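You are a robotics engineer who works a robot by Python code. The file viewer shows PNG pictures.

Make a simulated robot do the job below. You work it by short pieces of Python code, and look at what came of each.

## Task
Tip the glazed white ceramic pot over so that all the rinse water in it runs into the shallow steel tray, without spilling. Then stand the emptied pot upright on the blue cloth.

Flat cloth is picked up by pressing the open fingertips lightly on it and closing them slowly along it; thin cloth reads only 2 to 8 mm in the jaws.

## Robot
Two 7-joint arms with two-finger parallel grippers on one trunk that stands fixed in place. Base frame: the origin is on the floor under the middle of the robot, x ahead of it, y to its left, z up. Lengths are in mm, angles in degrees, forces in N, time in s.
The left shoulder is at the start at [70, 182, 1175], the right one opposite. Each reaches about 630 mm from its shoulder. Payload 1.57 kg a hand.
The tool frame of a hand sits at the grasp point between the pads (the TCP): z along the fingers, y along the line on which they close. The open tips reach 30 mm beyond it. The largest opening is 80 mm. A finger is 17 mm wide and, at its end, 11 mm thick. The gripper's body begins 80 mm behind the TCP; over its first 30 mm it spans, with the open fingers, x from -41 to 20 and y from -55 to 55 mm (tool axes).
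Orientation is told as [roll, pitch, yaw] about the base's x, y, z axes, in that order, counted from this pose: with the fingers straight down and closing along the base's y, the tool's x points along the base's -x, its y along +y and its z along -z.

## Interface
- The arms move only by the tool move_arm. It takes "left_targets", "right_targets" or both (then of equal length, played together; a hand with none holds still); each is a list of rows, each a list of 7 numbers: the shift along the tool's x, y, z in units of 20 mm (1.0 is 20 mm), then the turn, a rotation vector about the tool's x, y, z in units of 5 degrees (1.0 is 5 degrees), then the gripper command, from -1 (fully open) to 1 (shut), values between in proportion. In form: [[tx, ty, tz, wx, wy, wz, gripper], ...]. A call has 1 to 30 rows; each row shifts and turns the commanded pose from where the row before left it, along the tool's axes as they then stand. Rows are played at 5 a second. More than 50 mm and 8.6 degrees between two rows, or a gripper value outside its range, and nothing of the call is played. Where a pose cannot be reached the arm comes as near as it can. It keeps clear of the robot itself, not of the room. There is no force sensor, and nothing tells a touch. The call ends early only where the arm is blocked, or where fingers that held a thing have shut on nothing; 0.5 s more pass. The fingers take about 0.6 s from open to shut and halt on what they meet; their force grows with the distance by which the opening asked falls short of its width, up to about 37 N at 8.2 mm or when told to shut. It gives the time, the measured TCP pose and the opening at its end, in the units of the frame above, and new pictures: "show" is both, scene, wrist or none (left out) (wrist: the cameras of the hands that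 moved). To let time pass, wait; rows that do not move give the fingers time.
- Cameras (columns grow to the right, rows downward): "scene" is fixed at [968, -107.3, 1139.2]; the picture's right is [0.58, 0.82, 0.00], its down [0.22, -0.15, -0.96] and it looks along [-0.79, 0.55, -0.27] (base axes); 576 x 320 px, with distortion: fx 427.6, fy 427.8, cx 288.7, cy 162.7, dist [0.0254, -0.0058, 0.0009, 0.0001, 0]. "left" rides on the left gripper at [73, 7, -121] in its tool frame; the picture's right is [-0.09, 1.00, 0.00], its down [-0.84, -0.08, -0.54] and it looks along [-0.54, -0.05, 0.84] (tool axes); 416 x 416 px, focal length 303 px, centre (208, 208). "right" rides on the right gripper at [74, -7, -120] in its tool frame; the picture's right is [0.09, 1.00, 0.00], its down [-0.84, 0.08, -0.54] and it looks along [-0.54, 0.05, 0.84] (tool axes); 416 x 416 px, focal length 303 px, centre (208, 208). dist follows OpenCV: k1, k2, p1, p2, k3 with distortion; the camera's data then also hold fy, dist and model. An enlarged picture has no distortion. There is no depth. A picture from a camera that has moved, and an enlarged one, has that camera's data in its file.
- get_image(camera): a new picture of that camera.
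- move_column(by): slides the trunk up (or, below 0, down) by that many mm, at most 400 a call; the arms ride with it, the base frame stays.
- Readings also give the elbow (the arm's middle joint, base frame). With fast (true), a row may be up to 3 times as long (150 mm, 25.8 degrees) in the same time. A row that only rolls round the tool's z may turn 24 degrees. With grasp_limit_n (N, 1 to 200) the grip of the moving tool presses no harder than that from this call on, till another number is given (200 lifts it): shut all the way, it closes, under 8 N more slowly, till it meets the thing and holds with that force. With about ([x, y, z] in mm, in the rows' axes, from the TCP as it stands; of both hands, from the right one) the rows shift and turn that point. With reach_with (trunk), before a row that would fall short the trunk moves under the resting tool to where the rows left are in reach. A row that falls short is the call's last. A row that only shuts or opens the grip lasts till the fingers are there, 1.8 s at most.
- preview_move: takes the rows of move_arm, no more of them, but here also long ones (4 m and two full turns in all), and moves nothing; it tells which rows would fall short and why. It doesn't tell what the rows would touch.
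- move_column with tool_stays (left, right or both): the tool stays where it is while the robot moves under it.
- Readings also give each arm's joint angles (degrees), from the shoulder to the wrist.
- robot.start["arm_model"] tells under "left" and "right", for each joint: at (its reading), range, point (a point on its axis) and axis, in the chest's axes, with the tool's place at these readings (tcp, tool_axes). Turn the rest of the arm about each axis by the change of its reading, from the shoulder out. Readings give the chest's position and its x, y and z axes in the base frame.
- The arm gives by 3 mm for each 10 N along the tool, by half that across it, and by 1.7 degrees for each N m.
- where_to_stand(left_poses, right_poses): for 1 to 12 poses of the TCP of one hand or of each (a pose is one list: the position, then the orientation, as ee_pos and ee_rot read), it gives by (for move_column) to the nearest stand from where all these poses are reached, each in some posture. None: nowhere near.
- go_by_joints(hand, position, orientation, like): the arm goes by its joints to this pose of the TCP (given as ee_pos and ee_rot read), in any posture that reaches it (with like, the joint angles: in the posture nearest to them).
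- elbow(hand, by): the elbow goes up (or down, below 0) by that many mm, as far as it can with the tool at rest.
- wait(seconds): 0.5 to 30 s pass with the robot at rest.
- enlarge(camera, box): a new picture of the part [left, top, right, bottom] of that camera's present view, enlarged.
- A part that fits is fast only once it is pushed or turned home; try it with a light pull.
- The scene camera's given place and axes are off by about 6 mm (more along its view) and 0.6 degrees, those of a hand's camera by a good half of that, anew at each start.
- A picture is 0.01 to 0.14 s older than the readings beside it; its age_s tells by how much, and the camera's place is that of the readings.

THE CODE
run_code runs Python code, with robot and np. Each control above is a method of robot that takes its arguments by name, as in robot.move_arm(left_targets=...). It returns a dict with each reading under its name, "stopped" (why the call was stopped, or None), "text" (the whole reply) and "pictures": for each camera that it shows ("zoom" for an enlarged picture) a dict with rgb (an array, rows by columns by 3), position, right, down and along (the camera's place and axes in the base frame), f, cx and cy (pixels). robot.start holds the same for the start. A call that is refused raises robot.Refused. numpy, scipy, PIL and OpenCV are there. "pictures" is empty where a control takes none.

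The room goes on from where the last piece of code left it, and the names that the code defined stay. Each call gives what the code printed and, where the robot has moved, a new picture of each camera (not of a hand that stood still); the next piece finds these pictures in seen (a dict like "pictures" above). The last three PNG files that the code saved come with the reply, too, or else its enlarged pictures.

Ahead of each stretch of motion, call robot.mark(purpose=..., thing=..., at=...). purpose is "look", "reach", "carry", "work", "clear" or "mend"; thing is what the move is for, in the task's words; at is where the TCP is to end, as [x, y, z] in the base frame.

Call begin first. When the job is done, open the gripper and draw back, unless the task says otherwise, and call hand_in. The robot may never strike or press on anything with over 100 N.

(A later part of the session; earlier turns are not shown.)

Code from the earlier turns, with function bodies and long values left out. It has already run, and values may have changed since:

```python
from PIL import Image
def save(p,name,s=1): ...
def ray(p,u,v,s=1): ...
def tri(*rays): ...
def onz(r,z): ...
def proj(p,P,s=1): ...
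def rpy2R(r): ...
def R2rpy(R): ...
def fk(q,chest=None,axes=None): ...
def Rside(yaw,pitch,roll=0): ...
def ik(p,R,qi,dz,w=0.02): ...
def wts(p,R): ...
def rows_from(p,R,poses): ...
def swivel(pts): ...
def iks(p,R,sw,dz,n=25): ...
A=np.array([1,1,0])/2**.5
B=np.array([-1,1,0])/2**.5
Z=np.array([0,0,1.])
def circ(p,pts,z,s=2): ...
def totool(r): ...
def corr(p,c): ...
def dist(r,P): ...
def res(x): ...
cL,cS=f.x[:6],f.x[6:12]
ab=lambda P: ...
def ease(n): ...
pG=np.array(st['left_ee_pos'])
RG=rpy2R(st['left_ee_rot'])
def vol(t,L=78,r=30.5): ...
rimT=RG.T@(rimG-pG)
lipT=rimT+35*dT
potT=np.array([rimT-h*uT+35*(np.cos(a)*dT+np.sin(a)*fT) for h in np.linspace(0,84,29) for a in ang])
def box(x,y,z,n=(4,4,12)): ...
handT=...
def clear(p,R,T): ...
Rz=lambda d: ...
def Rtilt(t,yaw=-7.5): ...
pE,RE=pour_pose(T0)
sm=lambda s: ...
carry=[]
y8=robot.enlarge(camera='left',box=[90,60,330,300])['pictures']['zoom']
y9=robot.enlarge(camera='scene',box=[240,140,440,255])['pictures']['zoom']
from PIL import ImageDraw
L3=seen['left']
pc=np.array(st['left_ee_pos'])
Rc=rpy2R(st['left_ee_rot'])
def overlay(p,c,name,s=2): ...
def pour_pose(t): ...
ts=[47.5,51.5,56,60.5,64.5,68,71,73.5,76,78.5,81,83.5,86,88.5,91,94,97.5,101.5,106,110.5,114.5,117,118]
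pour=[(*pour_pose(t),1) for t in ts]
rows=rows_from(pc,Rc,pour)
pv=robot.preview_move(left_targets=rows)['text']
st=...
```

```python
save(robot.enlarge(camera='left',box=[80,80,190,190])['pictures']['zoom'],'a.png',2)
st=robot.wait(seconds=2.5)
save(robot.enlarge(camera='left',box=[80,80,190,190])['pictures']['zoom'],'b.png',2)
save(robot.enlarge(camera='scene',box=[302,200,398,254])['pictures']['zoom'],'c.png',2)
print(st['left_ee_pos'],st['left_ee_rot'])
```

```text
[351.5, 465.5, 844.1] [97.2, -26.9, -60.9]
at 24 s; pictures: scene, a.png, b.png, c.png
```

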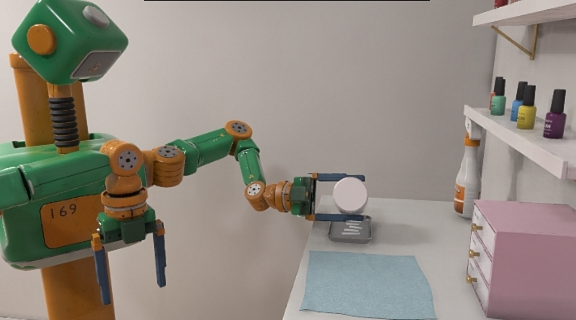

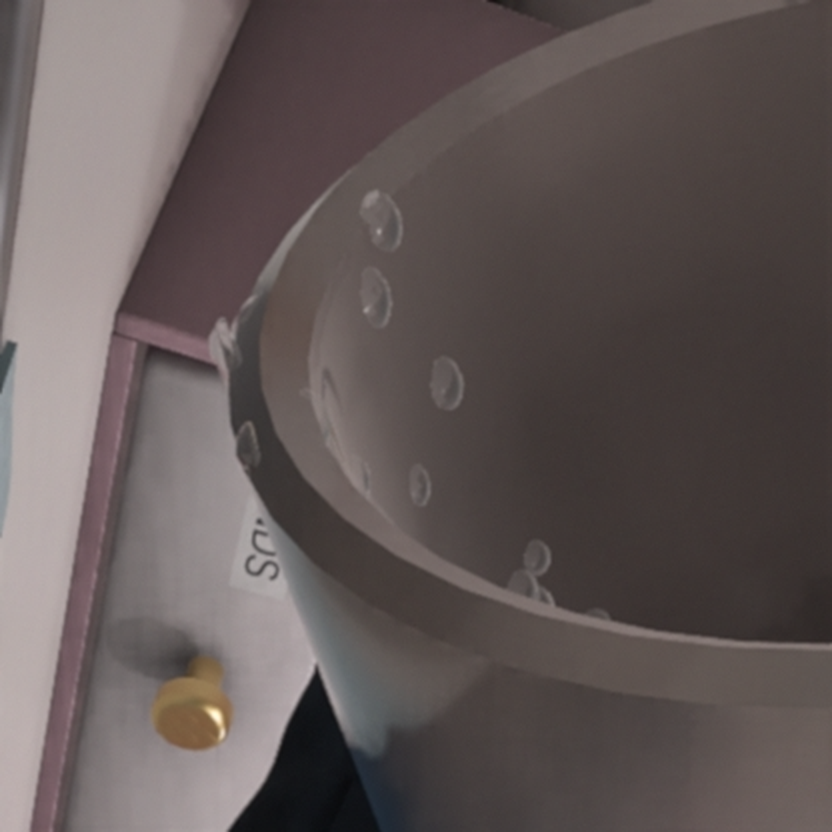

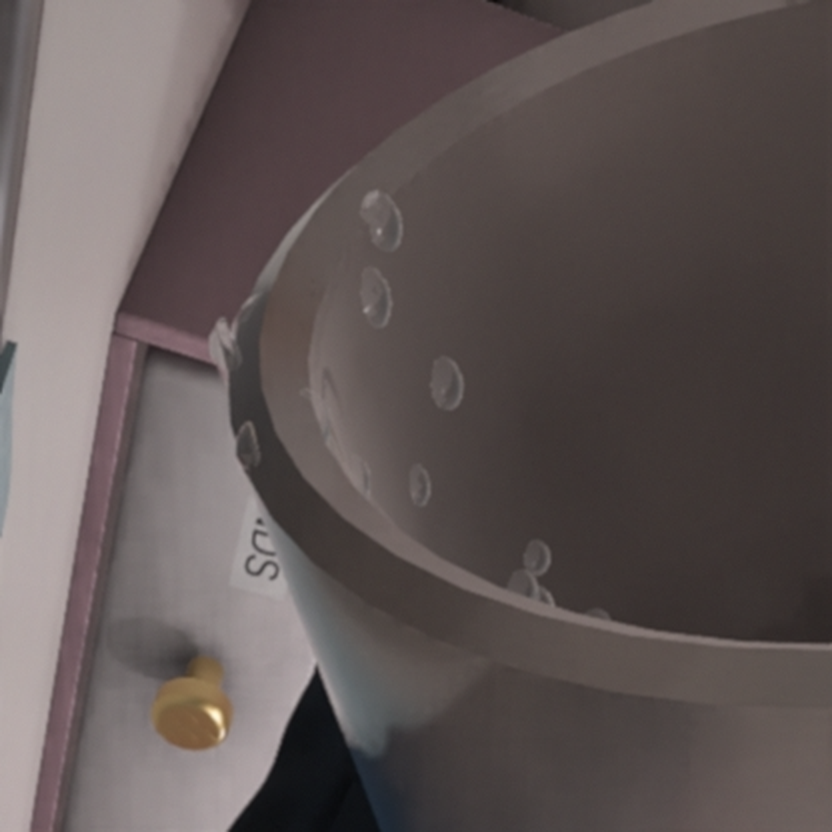

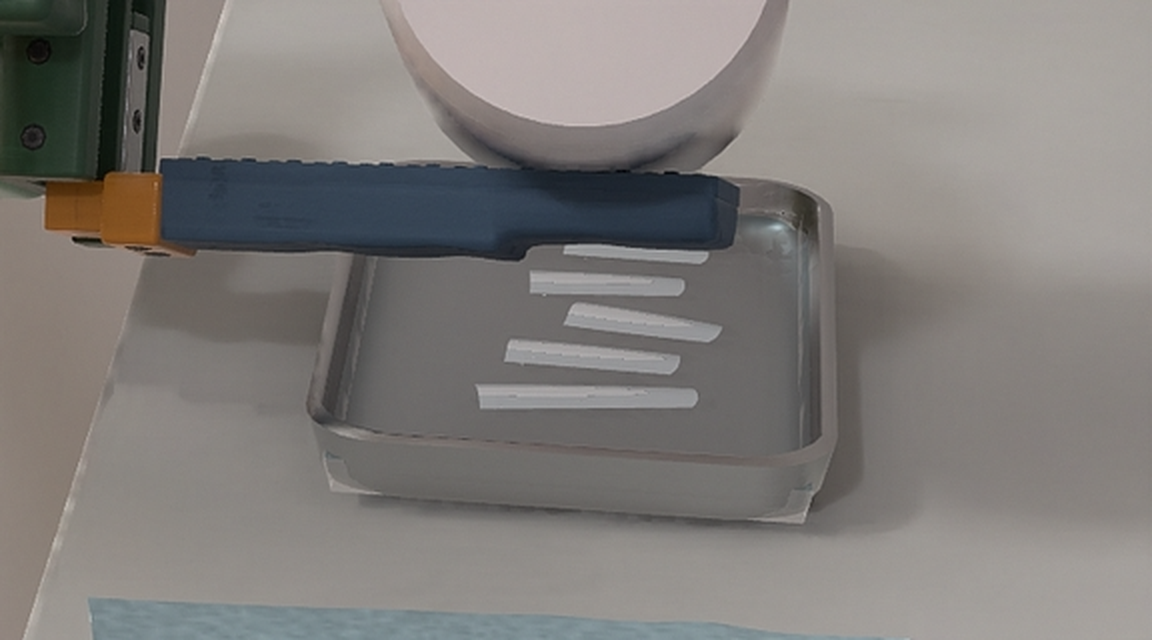

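```python
pc=np.array(st['left_ee_pos']);Rc=rpy2R(st['left_ee_rot'])
YAW=-22.5
RC=Rtilt(0,YAW);pC=np.array([504,361,843.8+1.5])-RC@rimT
path=[];N=30
for i in range(1,N+1):
    t=118*(1-sm(i/22))
    h=sm((i-9)/15)
    p=pc+(pC-pc)*h
    p[2]=pc[2]+8*sm(i/8)+(pC[2]-pc[2]-8)*sm((i-19)/11)
    path.append((p,Rz((YAW+7.5)*h)@Rtilt(t),1))
for p,R,g in path[::2]+[path[-1]]: print(ab(p),clear(p,R,potT),clear(p,R,handT))
rows=rows_from(pc,Rc,path);print(np.linalg.norm(np.array(rows)[:,3:6],axis=1).max()*5)
pv=robot.preview_move(left_targets=rows)['text'];print(pv)
if 'every row' in pv and min(min(clear(p,R,potT)[0],*clear(p,R,handT)) for p,R,g in path)>8:
    robot.mark(purpose='carry',thing='emptied pot onto the blue cloth',at=[float(x) for x in pC])
    st=robot.move_arm(left_targets=rows);print(pC,R2rpy(RC),st['text'])
    save(robot.enlarge(camera='left',box=[90,70,330,310])['pictures']['zoom'],'a.png',2)
    save(robot.enlarge(camera='scene',box=[260,190,460,305])['pictures']['zoom'],'b.png',2)
```

```text
[577.7  80.6 844.4] (np.float64(20.2), np.float64(34.7)) (np.float64(15.3), np.float64(18.4))
[577.7  80.6 846.6] (np.float64(24.3), np.float64(38.8)) (np.float64(17.3), np.float64(23.5))
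[577.7  80.6 849.6] (np.float64(31.7), np.float64(46.2)) (np.float64(21.2), np.float64(30.8))
[577.7  80.6 851.8] (np.float64(41.4), np.float64(55.9)) (np.float64(26.7), np.float64(41.1))
[577.7  80.6 852.1] (np.float64(31.4), np.float64(45.9)) (np.float64(26.1), np.float64(40.6))
[579.1  71.8 852.1] (np.float64(23.8), np.float64(38.3)) (np.float64(28.9), np.float64(43.4))
[582.7  48.9 852.1] (np.float64(20.3), np.float64(34.8)) (np.float64(34.0), np.float64(48.5))
[587.8  17.1 852.1] (np.float64(21.7), np.float64(35.5)) (np.float64(41.2), np.float64(55.7))
[593.5 -18.7 852.1] (np.float64(38.3), np.float64(39.0)) (np.float64(51.5), np.float64(63.8))
[599.  -53.1 852.1] (np.float64(62.8), np.float64(43.4)) (np.float64(72.0), np.float64(69.5))
[603.4 -81.2 848.1] (np.float64(84.5), np.float64(42.3)) (np.float64(85.6), np.float64(67.2))
[606.  -97.6 838.3] (np.float64(97.6), np.float64(33.0)) (np.float64(87.4), np.float64(57.6))
[606.4 -99.9 826. ] (np.float64(98.3), np.float64(20.7)) (np.float64(80.4), np.float64(45.3))
[606.4 -99.9 814.5] (np.float64(98.1), np.float64(9.2)) (np.float64(73.3), np.float64(33.9))
[606.4 -99.9 807.2] (np.float64(98.1), np.float64(1.9)) (np.float64(69.3), np.float64(26.5))
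[606.4 -99.9 806.1] (np.float64(98.1), np.float64(0.8)) (np.float64(68.8), np.float64(25.5))
8.066152190442029
every row is in reach
[499.5 358.1 806.1] [   0.1   75.8 -150. ] t: 30.6
left_ee_pos: [501.4, 357.5, 806.9]
left_ee_rot: [0.7, 75.8, -149.3]
left_opening: 69.4
left_joint angles: [-43.5, 133.6, 15.3, 115.0, 15.5, -66.4, -48.1]
left_elbow: [191.8, 332.4, 991.0]
right_ee_pos: [275.3, 46.5, 765.6]
right_ee_rot: [-0.1, 0.0, 0.0]
right_opening: 79.9
right_joint angles: [103.7, -0.9, -82.1, 96.0, -75.5, 96.0, -81.4]
right_elbow: [281.3, -156.0, 949.3]
left joints allow a turn about the tool's z of: [140.0, -240.0]
trunk travel left (down, up): [-532.0, 408.0]
chest position: [1.9, 1.8, 894.5]
chest axes: [[1.0, 0.0, -0.003], [0.0, 1.0, -0.002], [0.003, 0.002, 1.0]]
at 31 s; pictures: scene, left, a.png, b.png
```

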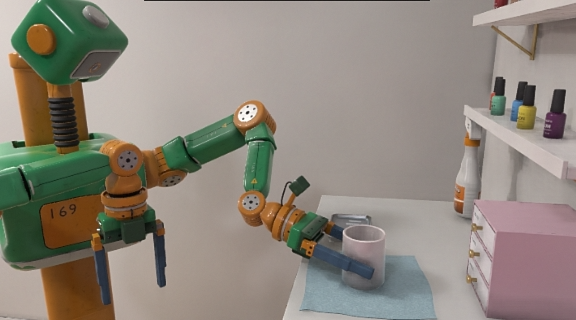

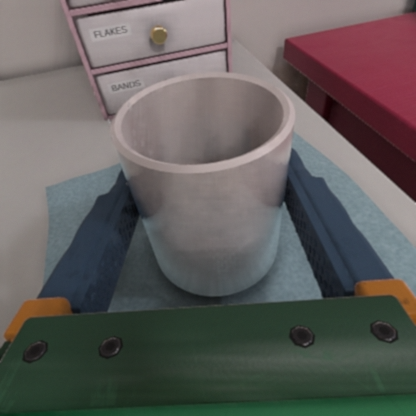

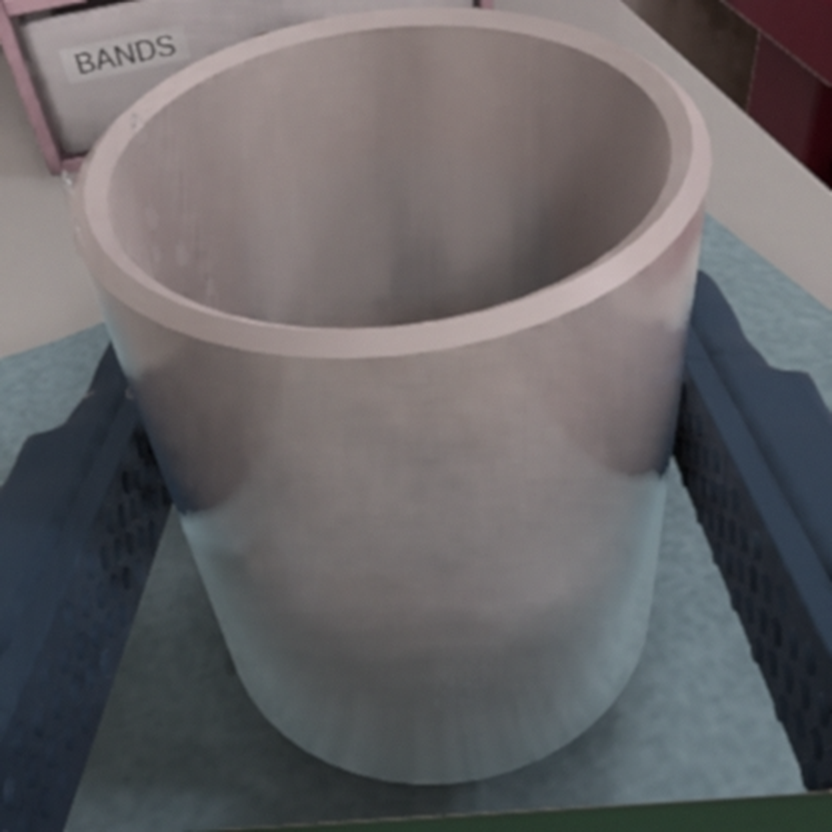

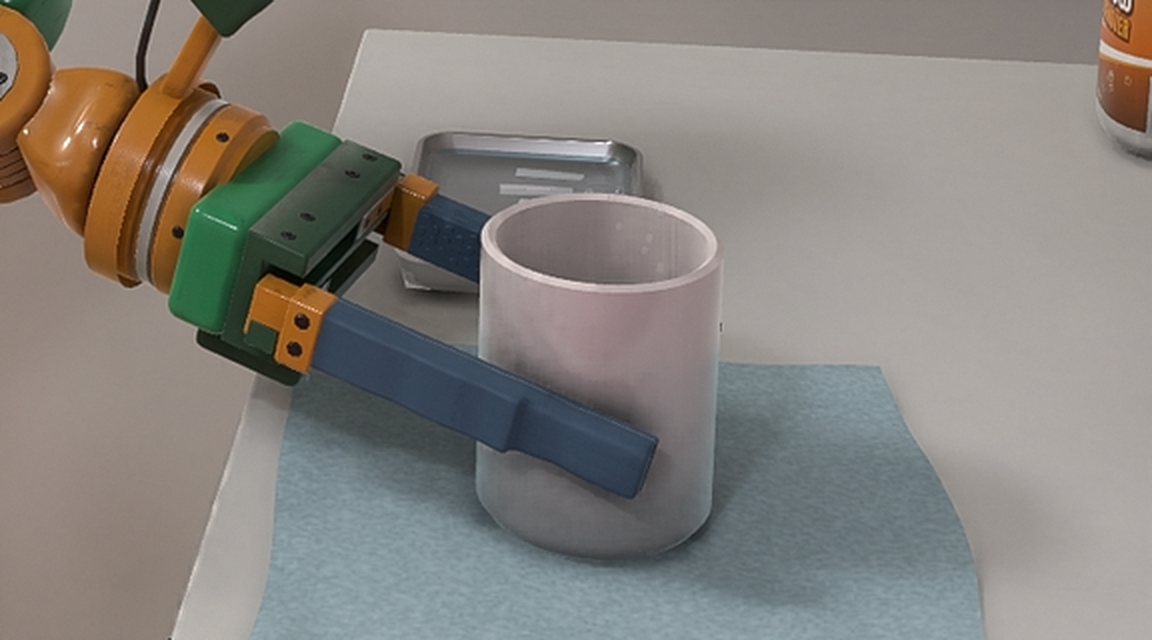

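```python
pc=np.array(st['left_ee_pos']);Rc=rpy2R(st['left_ee_rot'])
st=robot.move_arm(left_targets=rows_from(pc,Rc,[(pc-1.8*Z,Rc,1)]));print(st['left_ee_pos'],st['left_ee_rot'])
pc=np.array(st['left_ee_pos']);Rc=rpy2R(st['left_ee_rot'])
pB=pc-110*Rc[:,2]+45*Z
robot.mark(purpose='clear',thing='emptied pot on the blue cloth',at=[float(x) for x in pB])
back=[(pc,Rc,-1)]+[(pc-110*Rc[:,2]*sm(i/10)+45*Z*sm((i-3)/7),Rc,-1) for i in range(1,11)]
rows=rows_from(pc,Rc,back)
pv=robot.preview_move(left_targets=rows)['text'];print(pv)
if 'every row' in pv:
    st=robot.move_arm(left_targets=rows);print(st['text'])
    save(robot.enlarge(camera='scene',box=[270,190,500,320])['pictures']['zoom'],'a.png',2)
    save(robot.enlarge(camera='scene',box=[306,204,402,258])['pictures']['zoom'],'b.png',2)
    save(robot.get_image(camera='left')['pictures']['left'],'c.png',2)
```

```text
[501.1, 357.1, 806.4] [0.6, 75.9, -149.4]
left hand would fall short: row 10 (row 10: joint 4 at its end (1 is at the shoulder); short by 13.0 mm and 0.0 degrees; the last pose is in reach with the trunk moved by -50.0 mm; with reach_with the robot looks for a place from which the rows are in reach)
at 31 s; pictures: scene
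```

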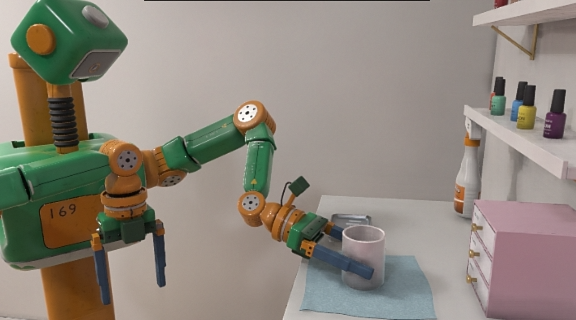

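```python
for bk,up in [(90,90),(85,90),(80,90),(75,90)]:
    back=[(pc,Rc,-1)]+[(pc-bk*Rc[:,2]*sm(i/10)+up*Z*sm((i-4)/8),Rc,-1) for i in range(1,13)]
    rows=rows_from(pc,Rc,back)
    pv=robot.preview_move(left_targets=rows)['text'];print(bk,up,pv)
    if 'every row' in pv: break
if 'every row' in pv:
    robot.mark(purpose='clear',thing='emptied pot on the blue cloth',at=[float(x) for x in back[-1][0]])
    st=robot.move_arm(left_targets=rows);print(st['text'])
    save(robot.enlarge(camera='scene',box=[270,190,500,320])['pictures']['zoom'],'a.png',2)
    save(robot.enlarge(camera='scene',box=[306,204,402,258])['pictures']['zoom'],'b.png',2)
    save(robot.get_image(camera='left')['pictures']['left'],'c.png',2)
```

```text
90 90 every row is in reach
t: 34.4
left_ee_pos: [425.3, 313.2, 916.1]
left_ee_rot: [-0.3, 76.0, -150.3]
left_opening: 80.2
left_joint angles: [-5.9, 134.2, 14.9, 138.2, 43.1, -72.7, -65.2]
left_elbow: [106.6, 333.9, 1049.4]
right_ee_pos: [275.1, 46.3, 765.6]
right_ee_rot: [-0.1, 0.0, 0.0]
right_opening: 79.9
right_joint angles: [103.7, -0.9, -82.1, 95.8, -75.5, 96.1, -81.6]
right_elbow: [281.6, -157.7, 948.6]
left joints allow a turn about the tool's z of: [110.0, -260.0]
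trunk travel left (down, up): [-532.0, 408.0]
chest position: [1.6, 1.1, 895.4]
chest axes: [[1.0, 0.0, -0.0021], [0.0, 1.0, -0.0015], [0.0021, 0.0015, 1.0]]
at 34 s; pictures: scene, left, a.png, b.png, c.png
```

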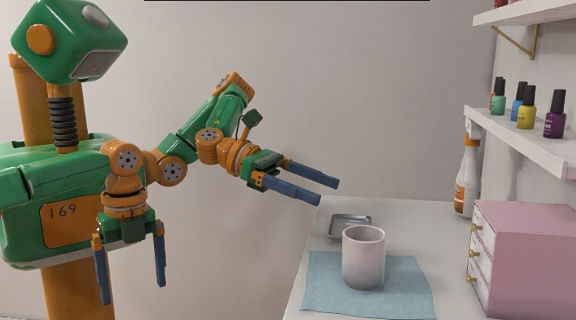

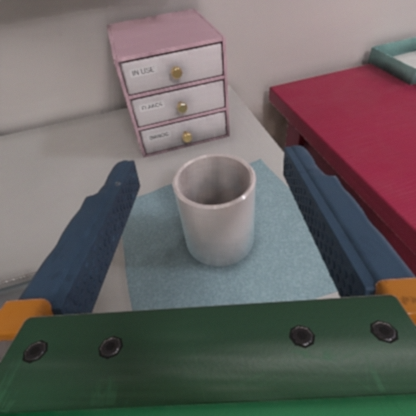

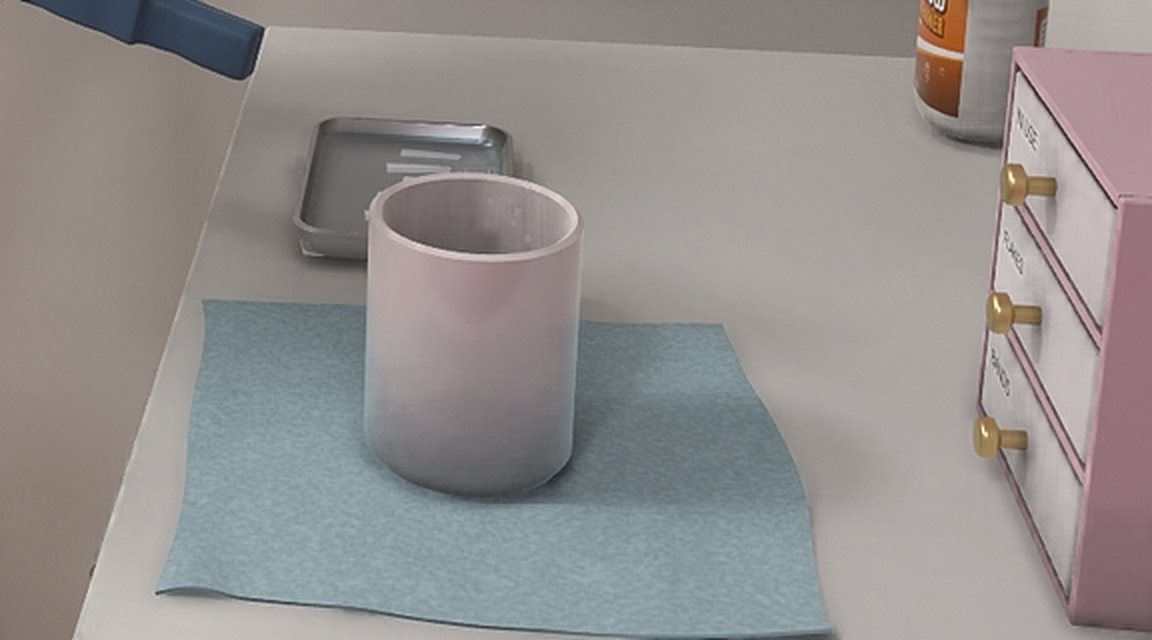

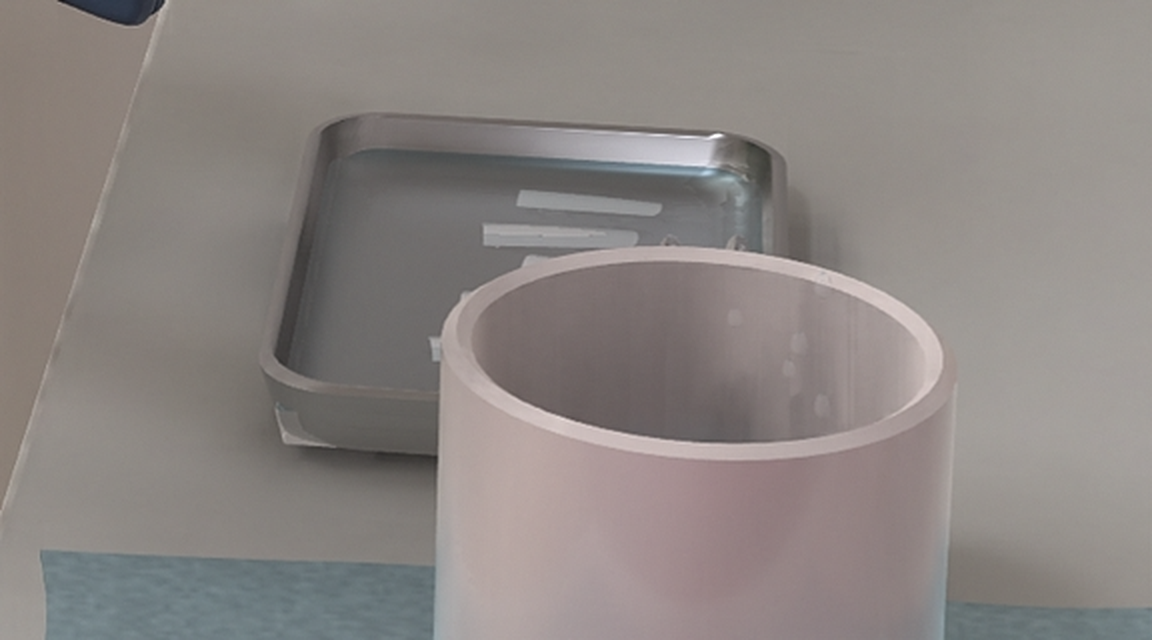

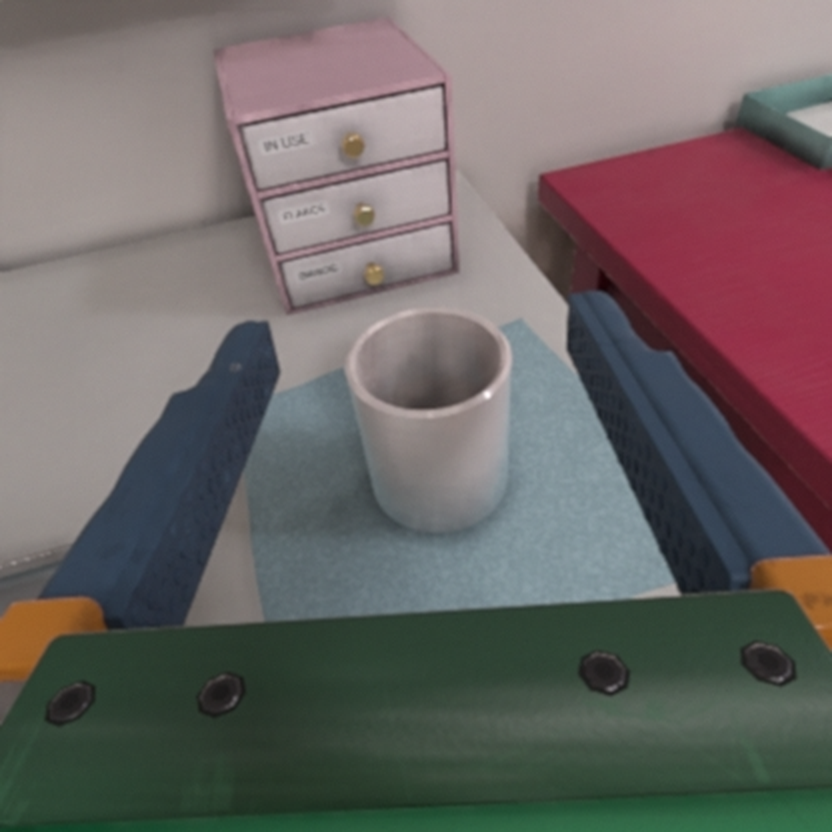

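```python
save(robot.enlarge(camera='left',box=[165,140,265,240])['pictures']['zoom'],'a.png',2)
save(robot.enlarge(camera='left',box=[0,130,200,330])['pictures']['zoom'],'b.png',2)
```

```text
at 34 s; pictures: a.png, b.png
```

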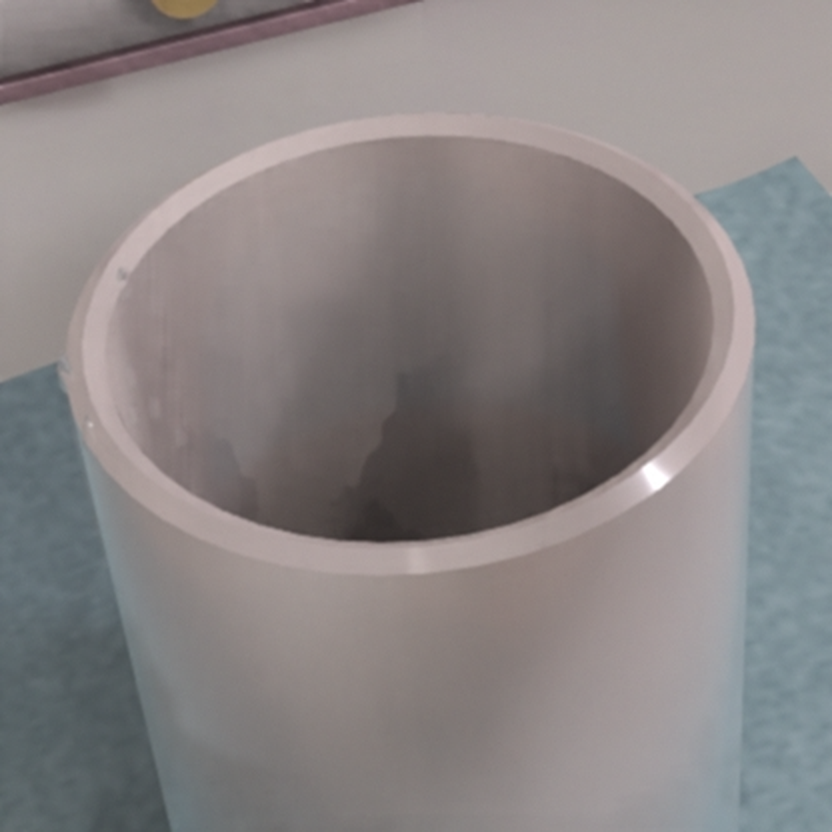

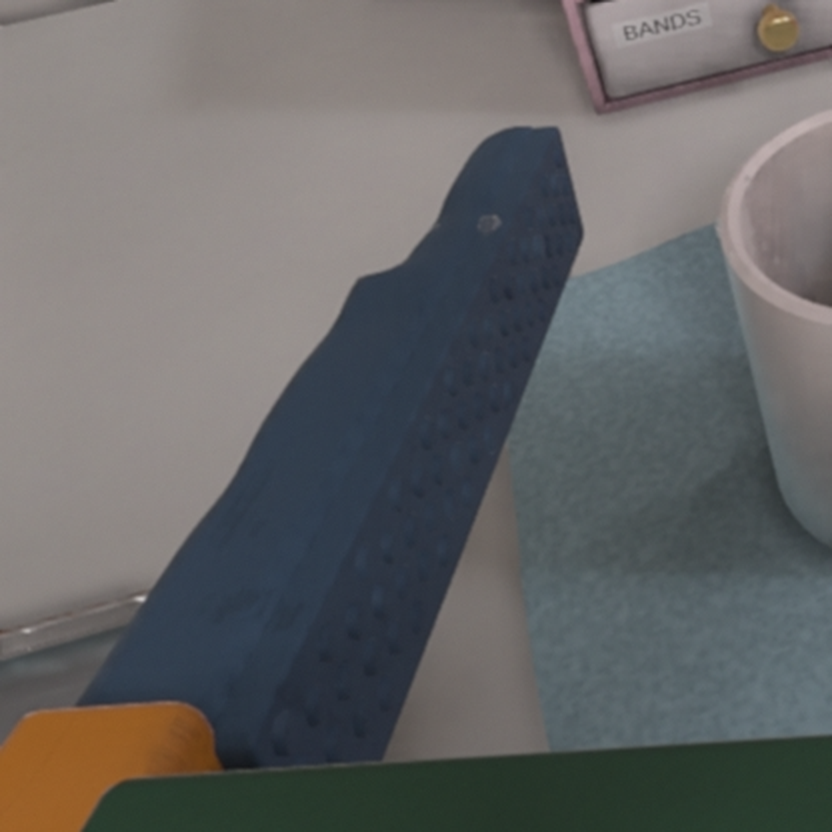

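Request:
hand_in()

```text
Handed in.
```

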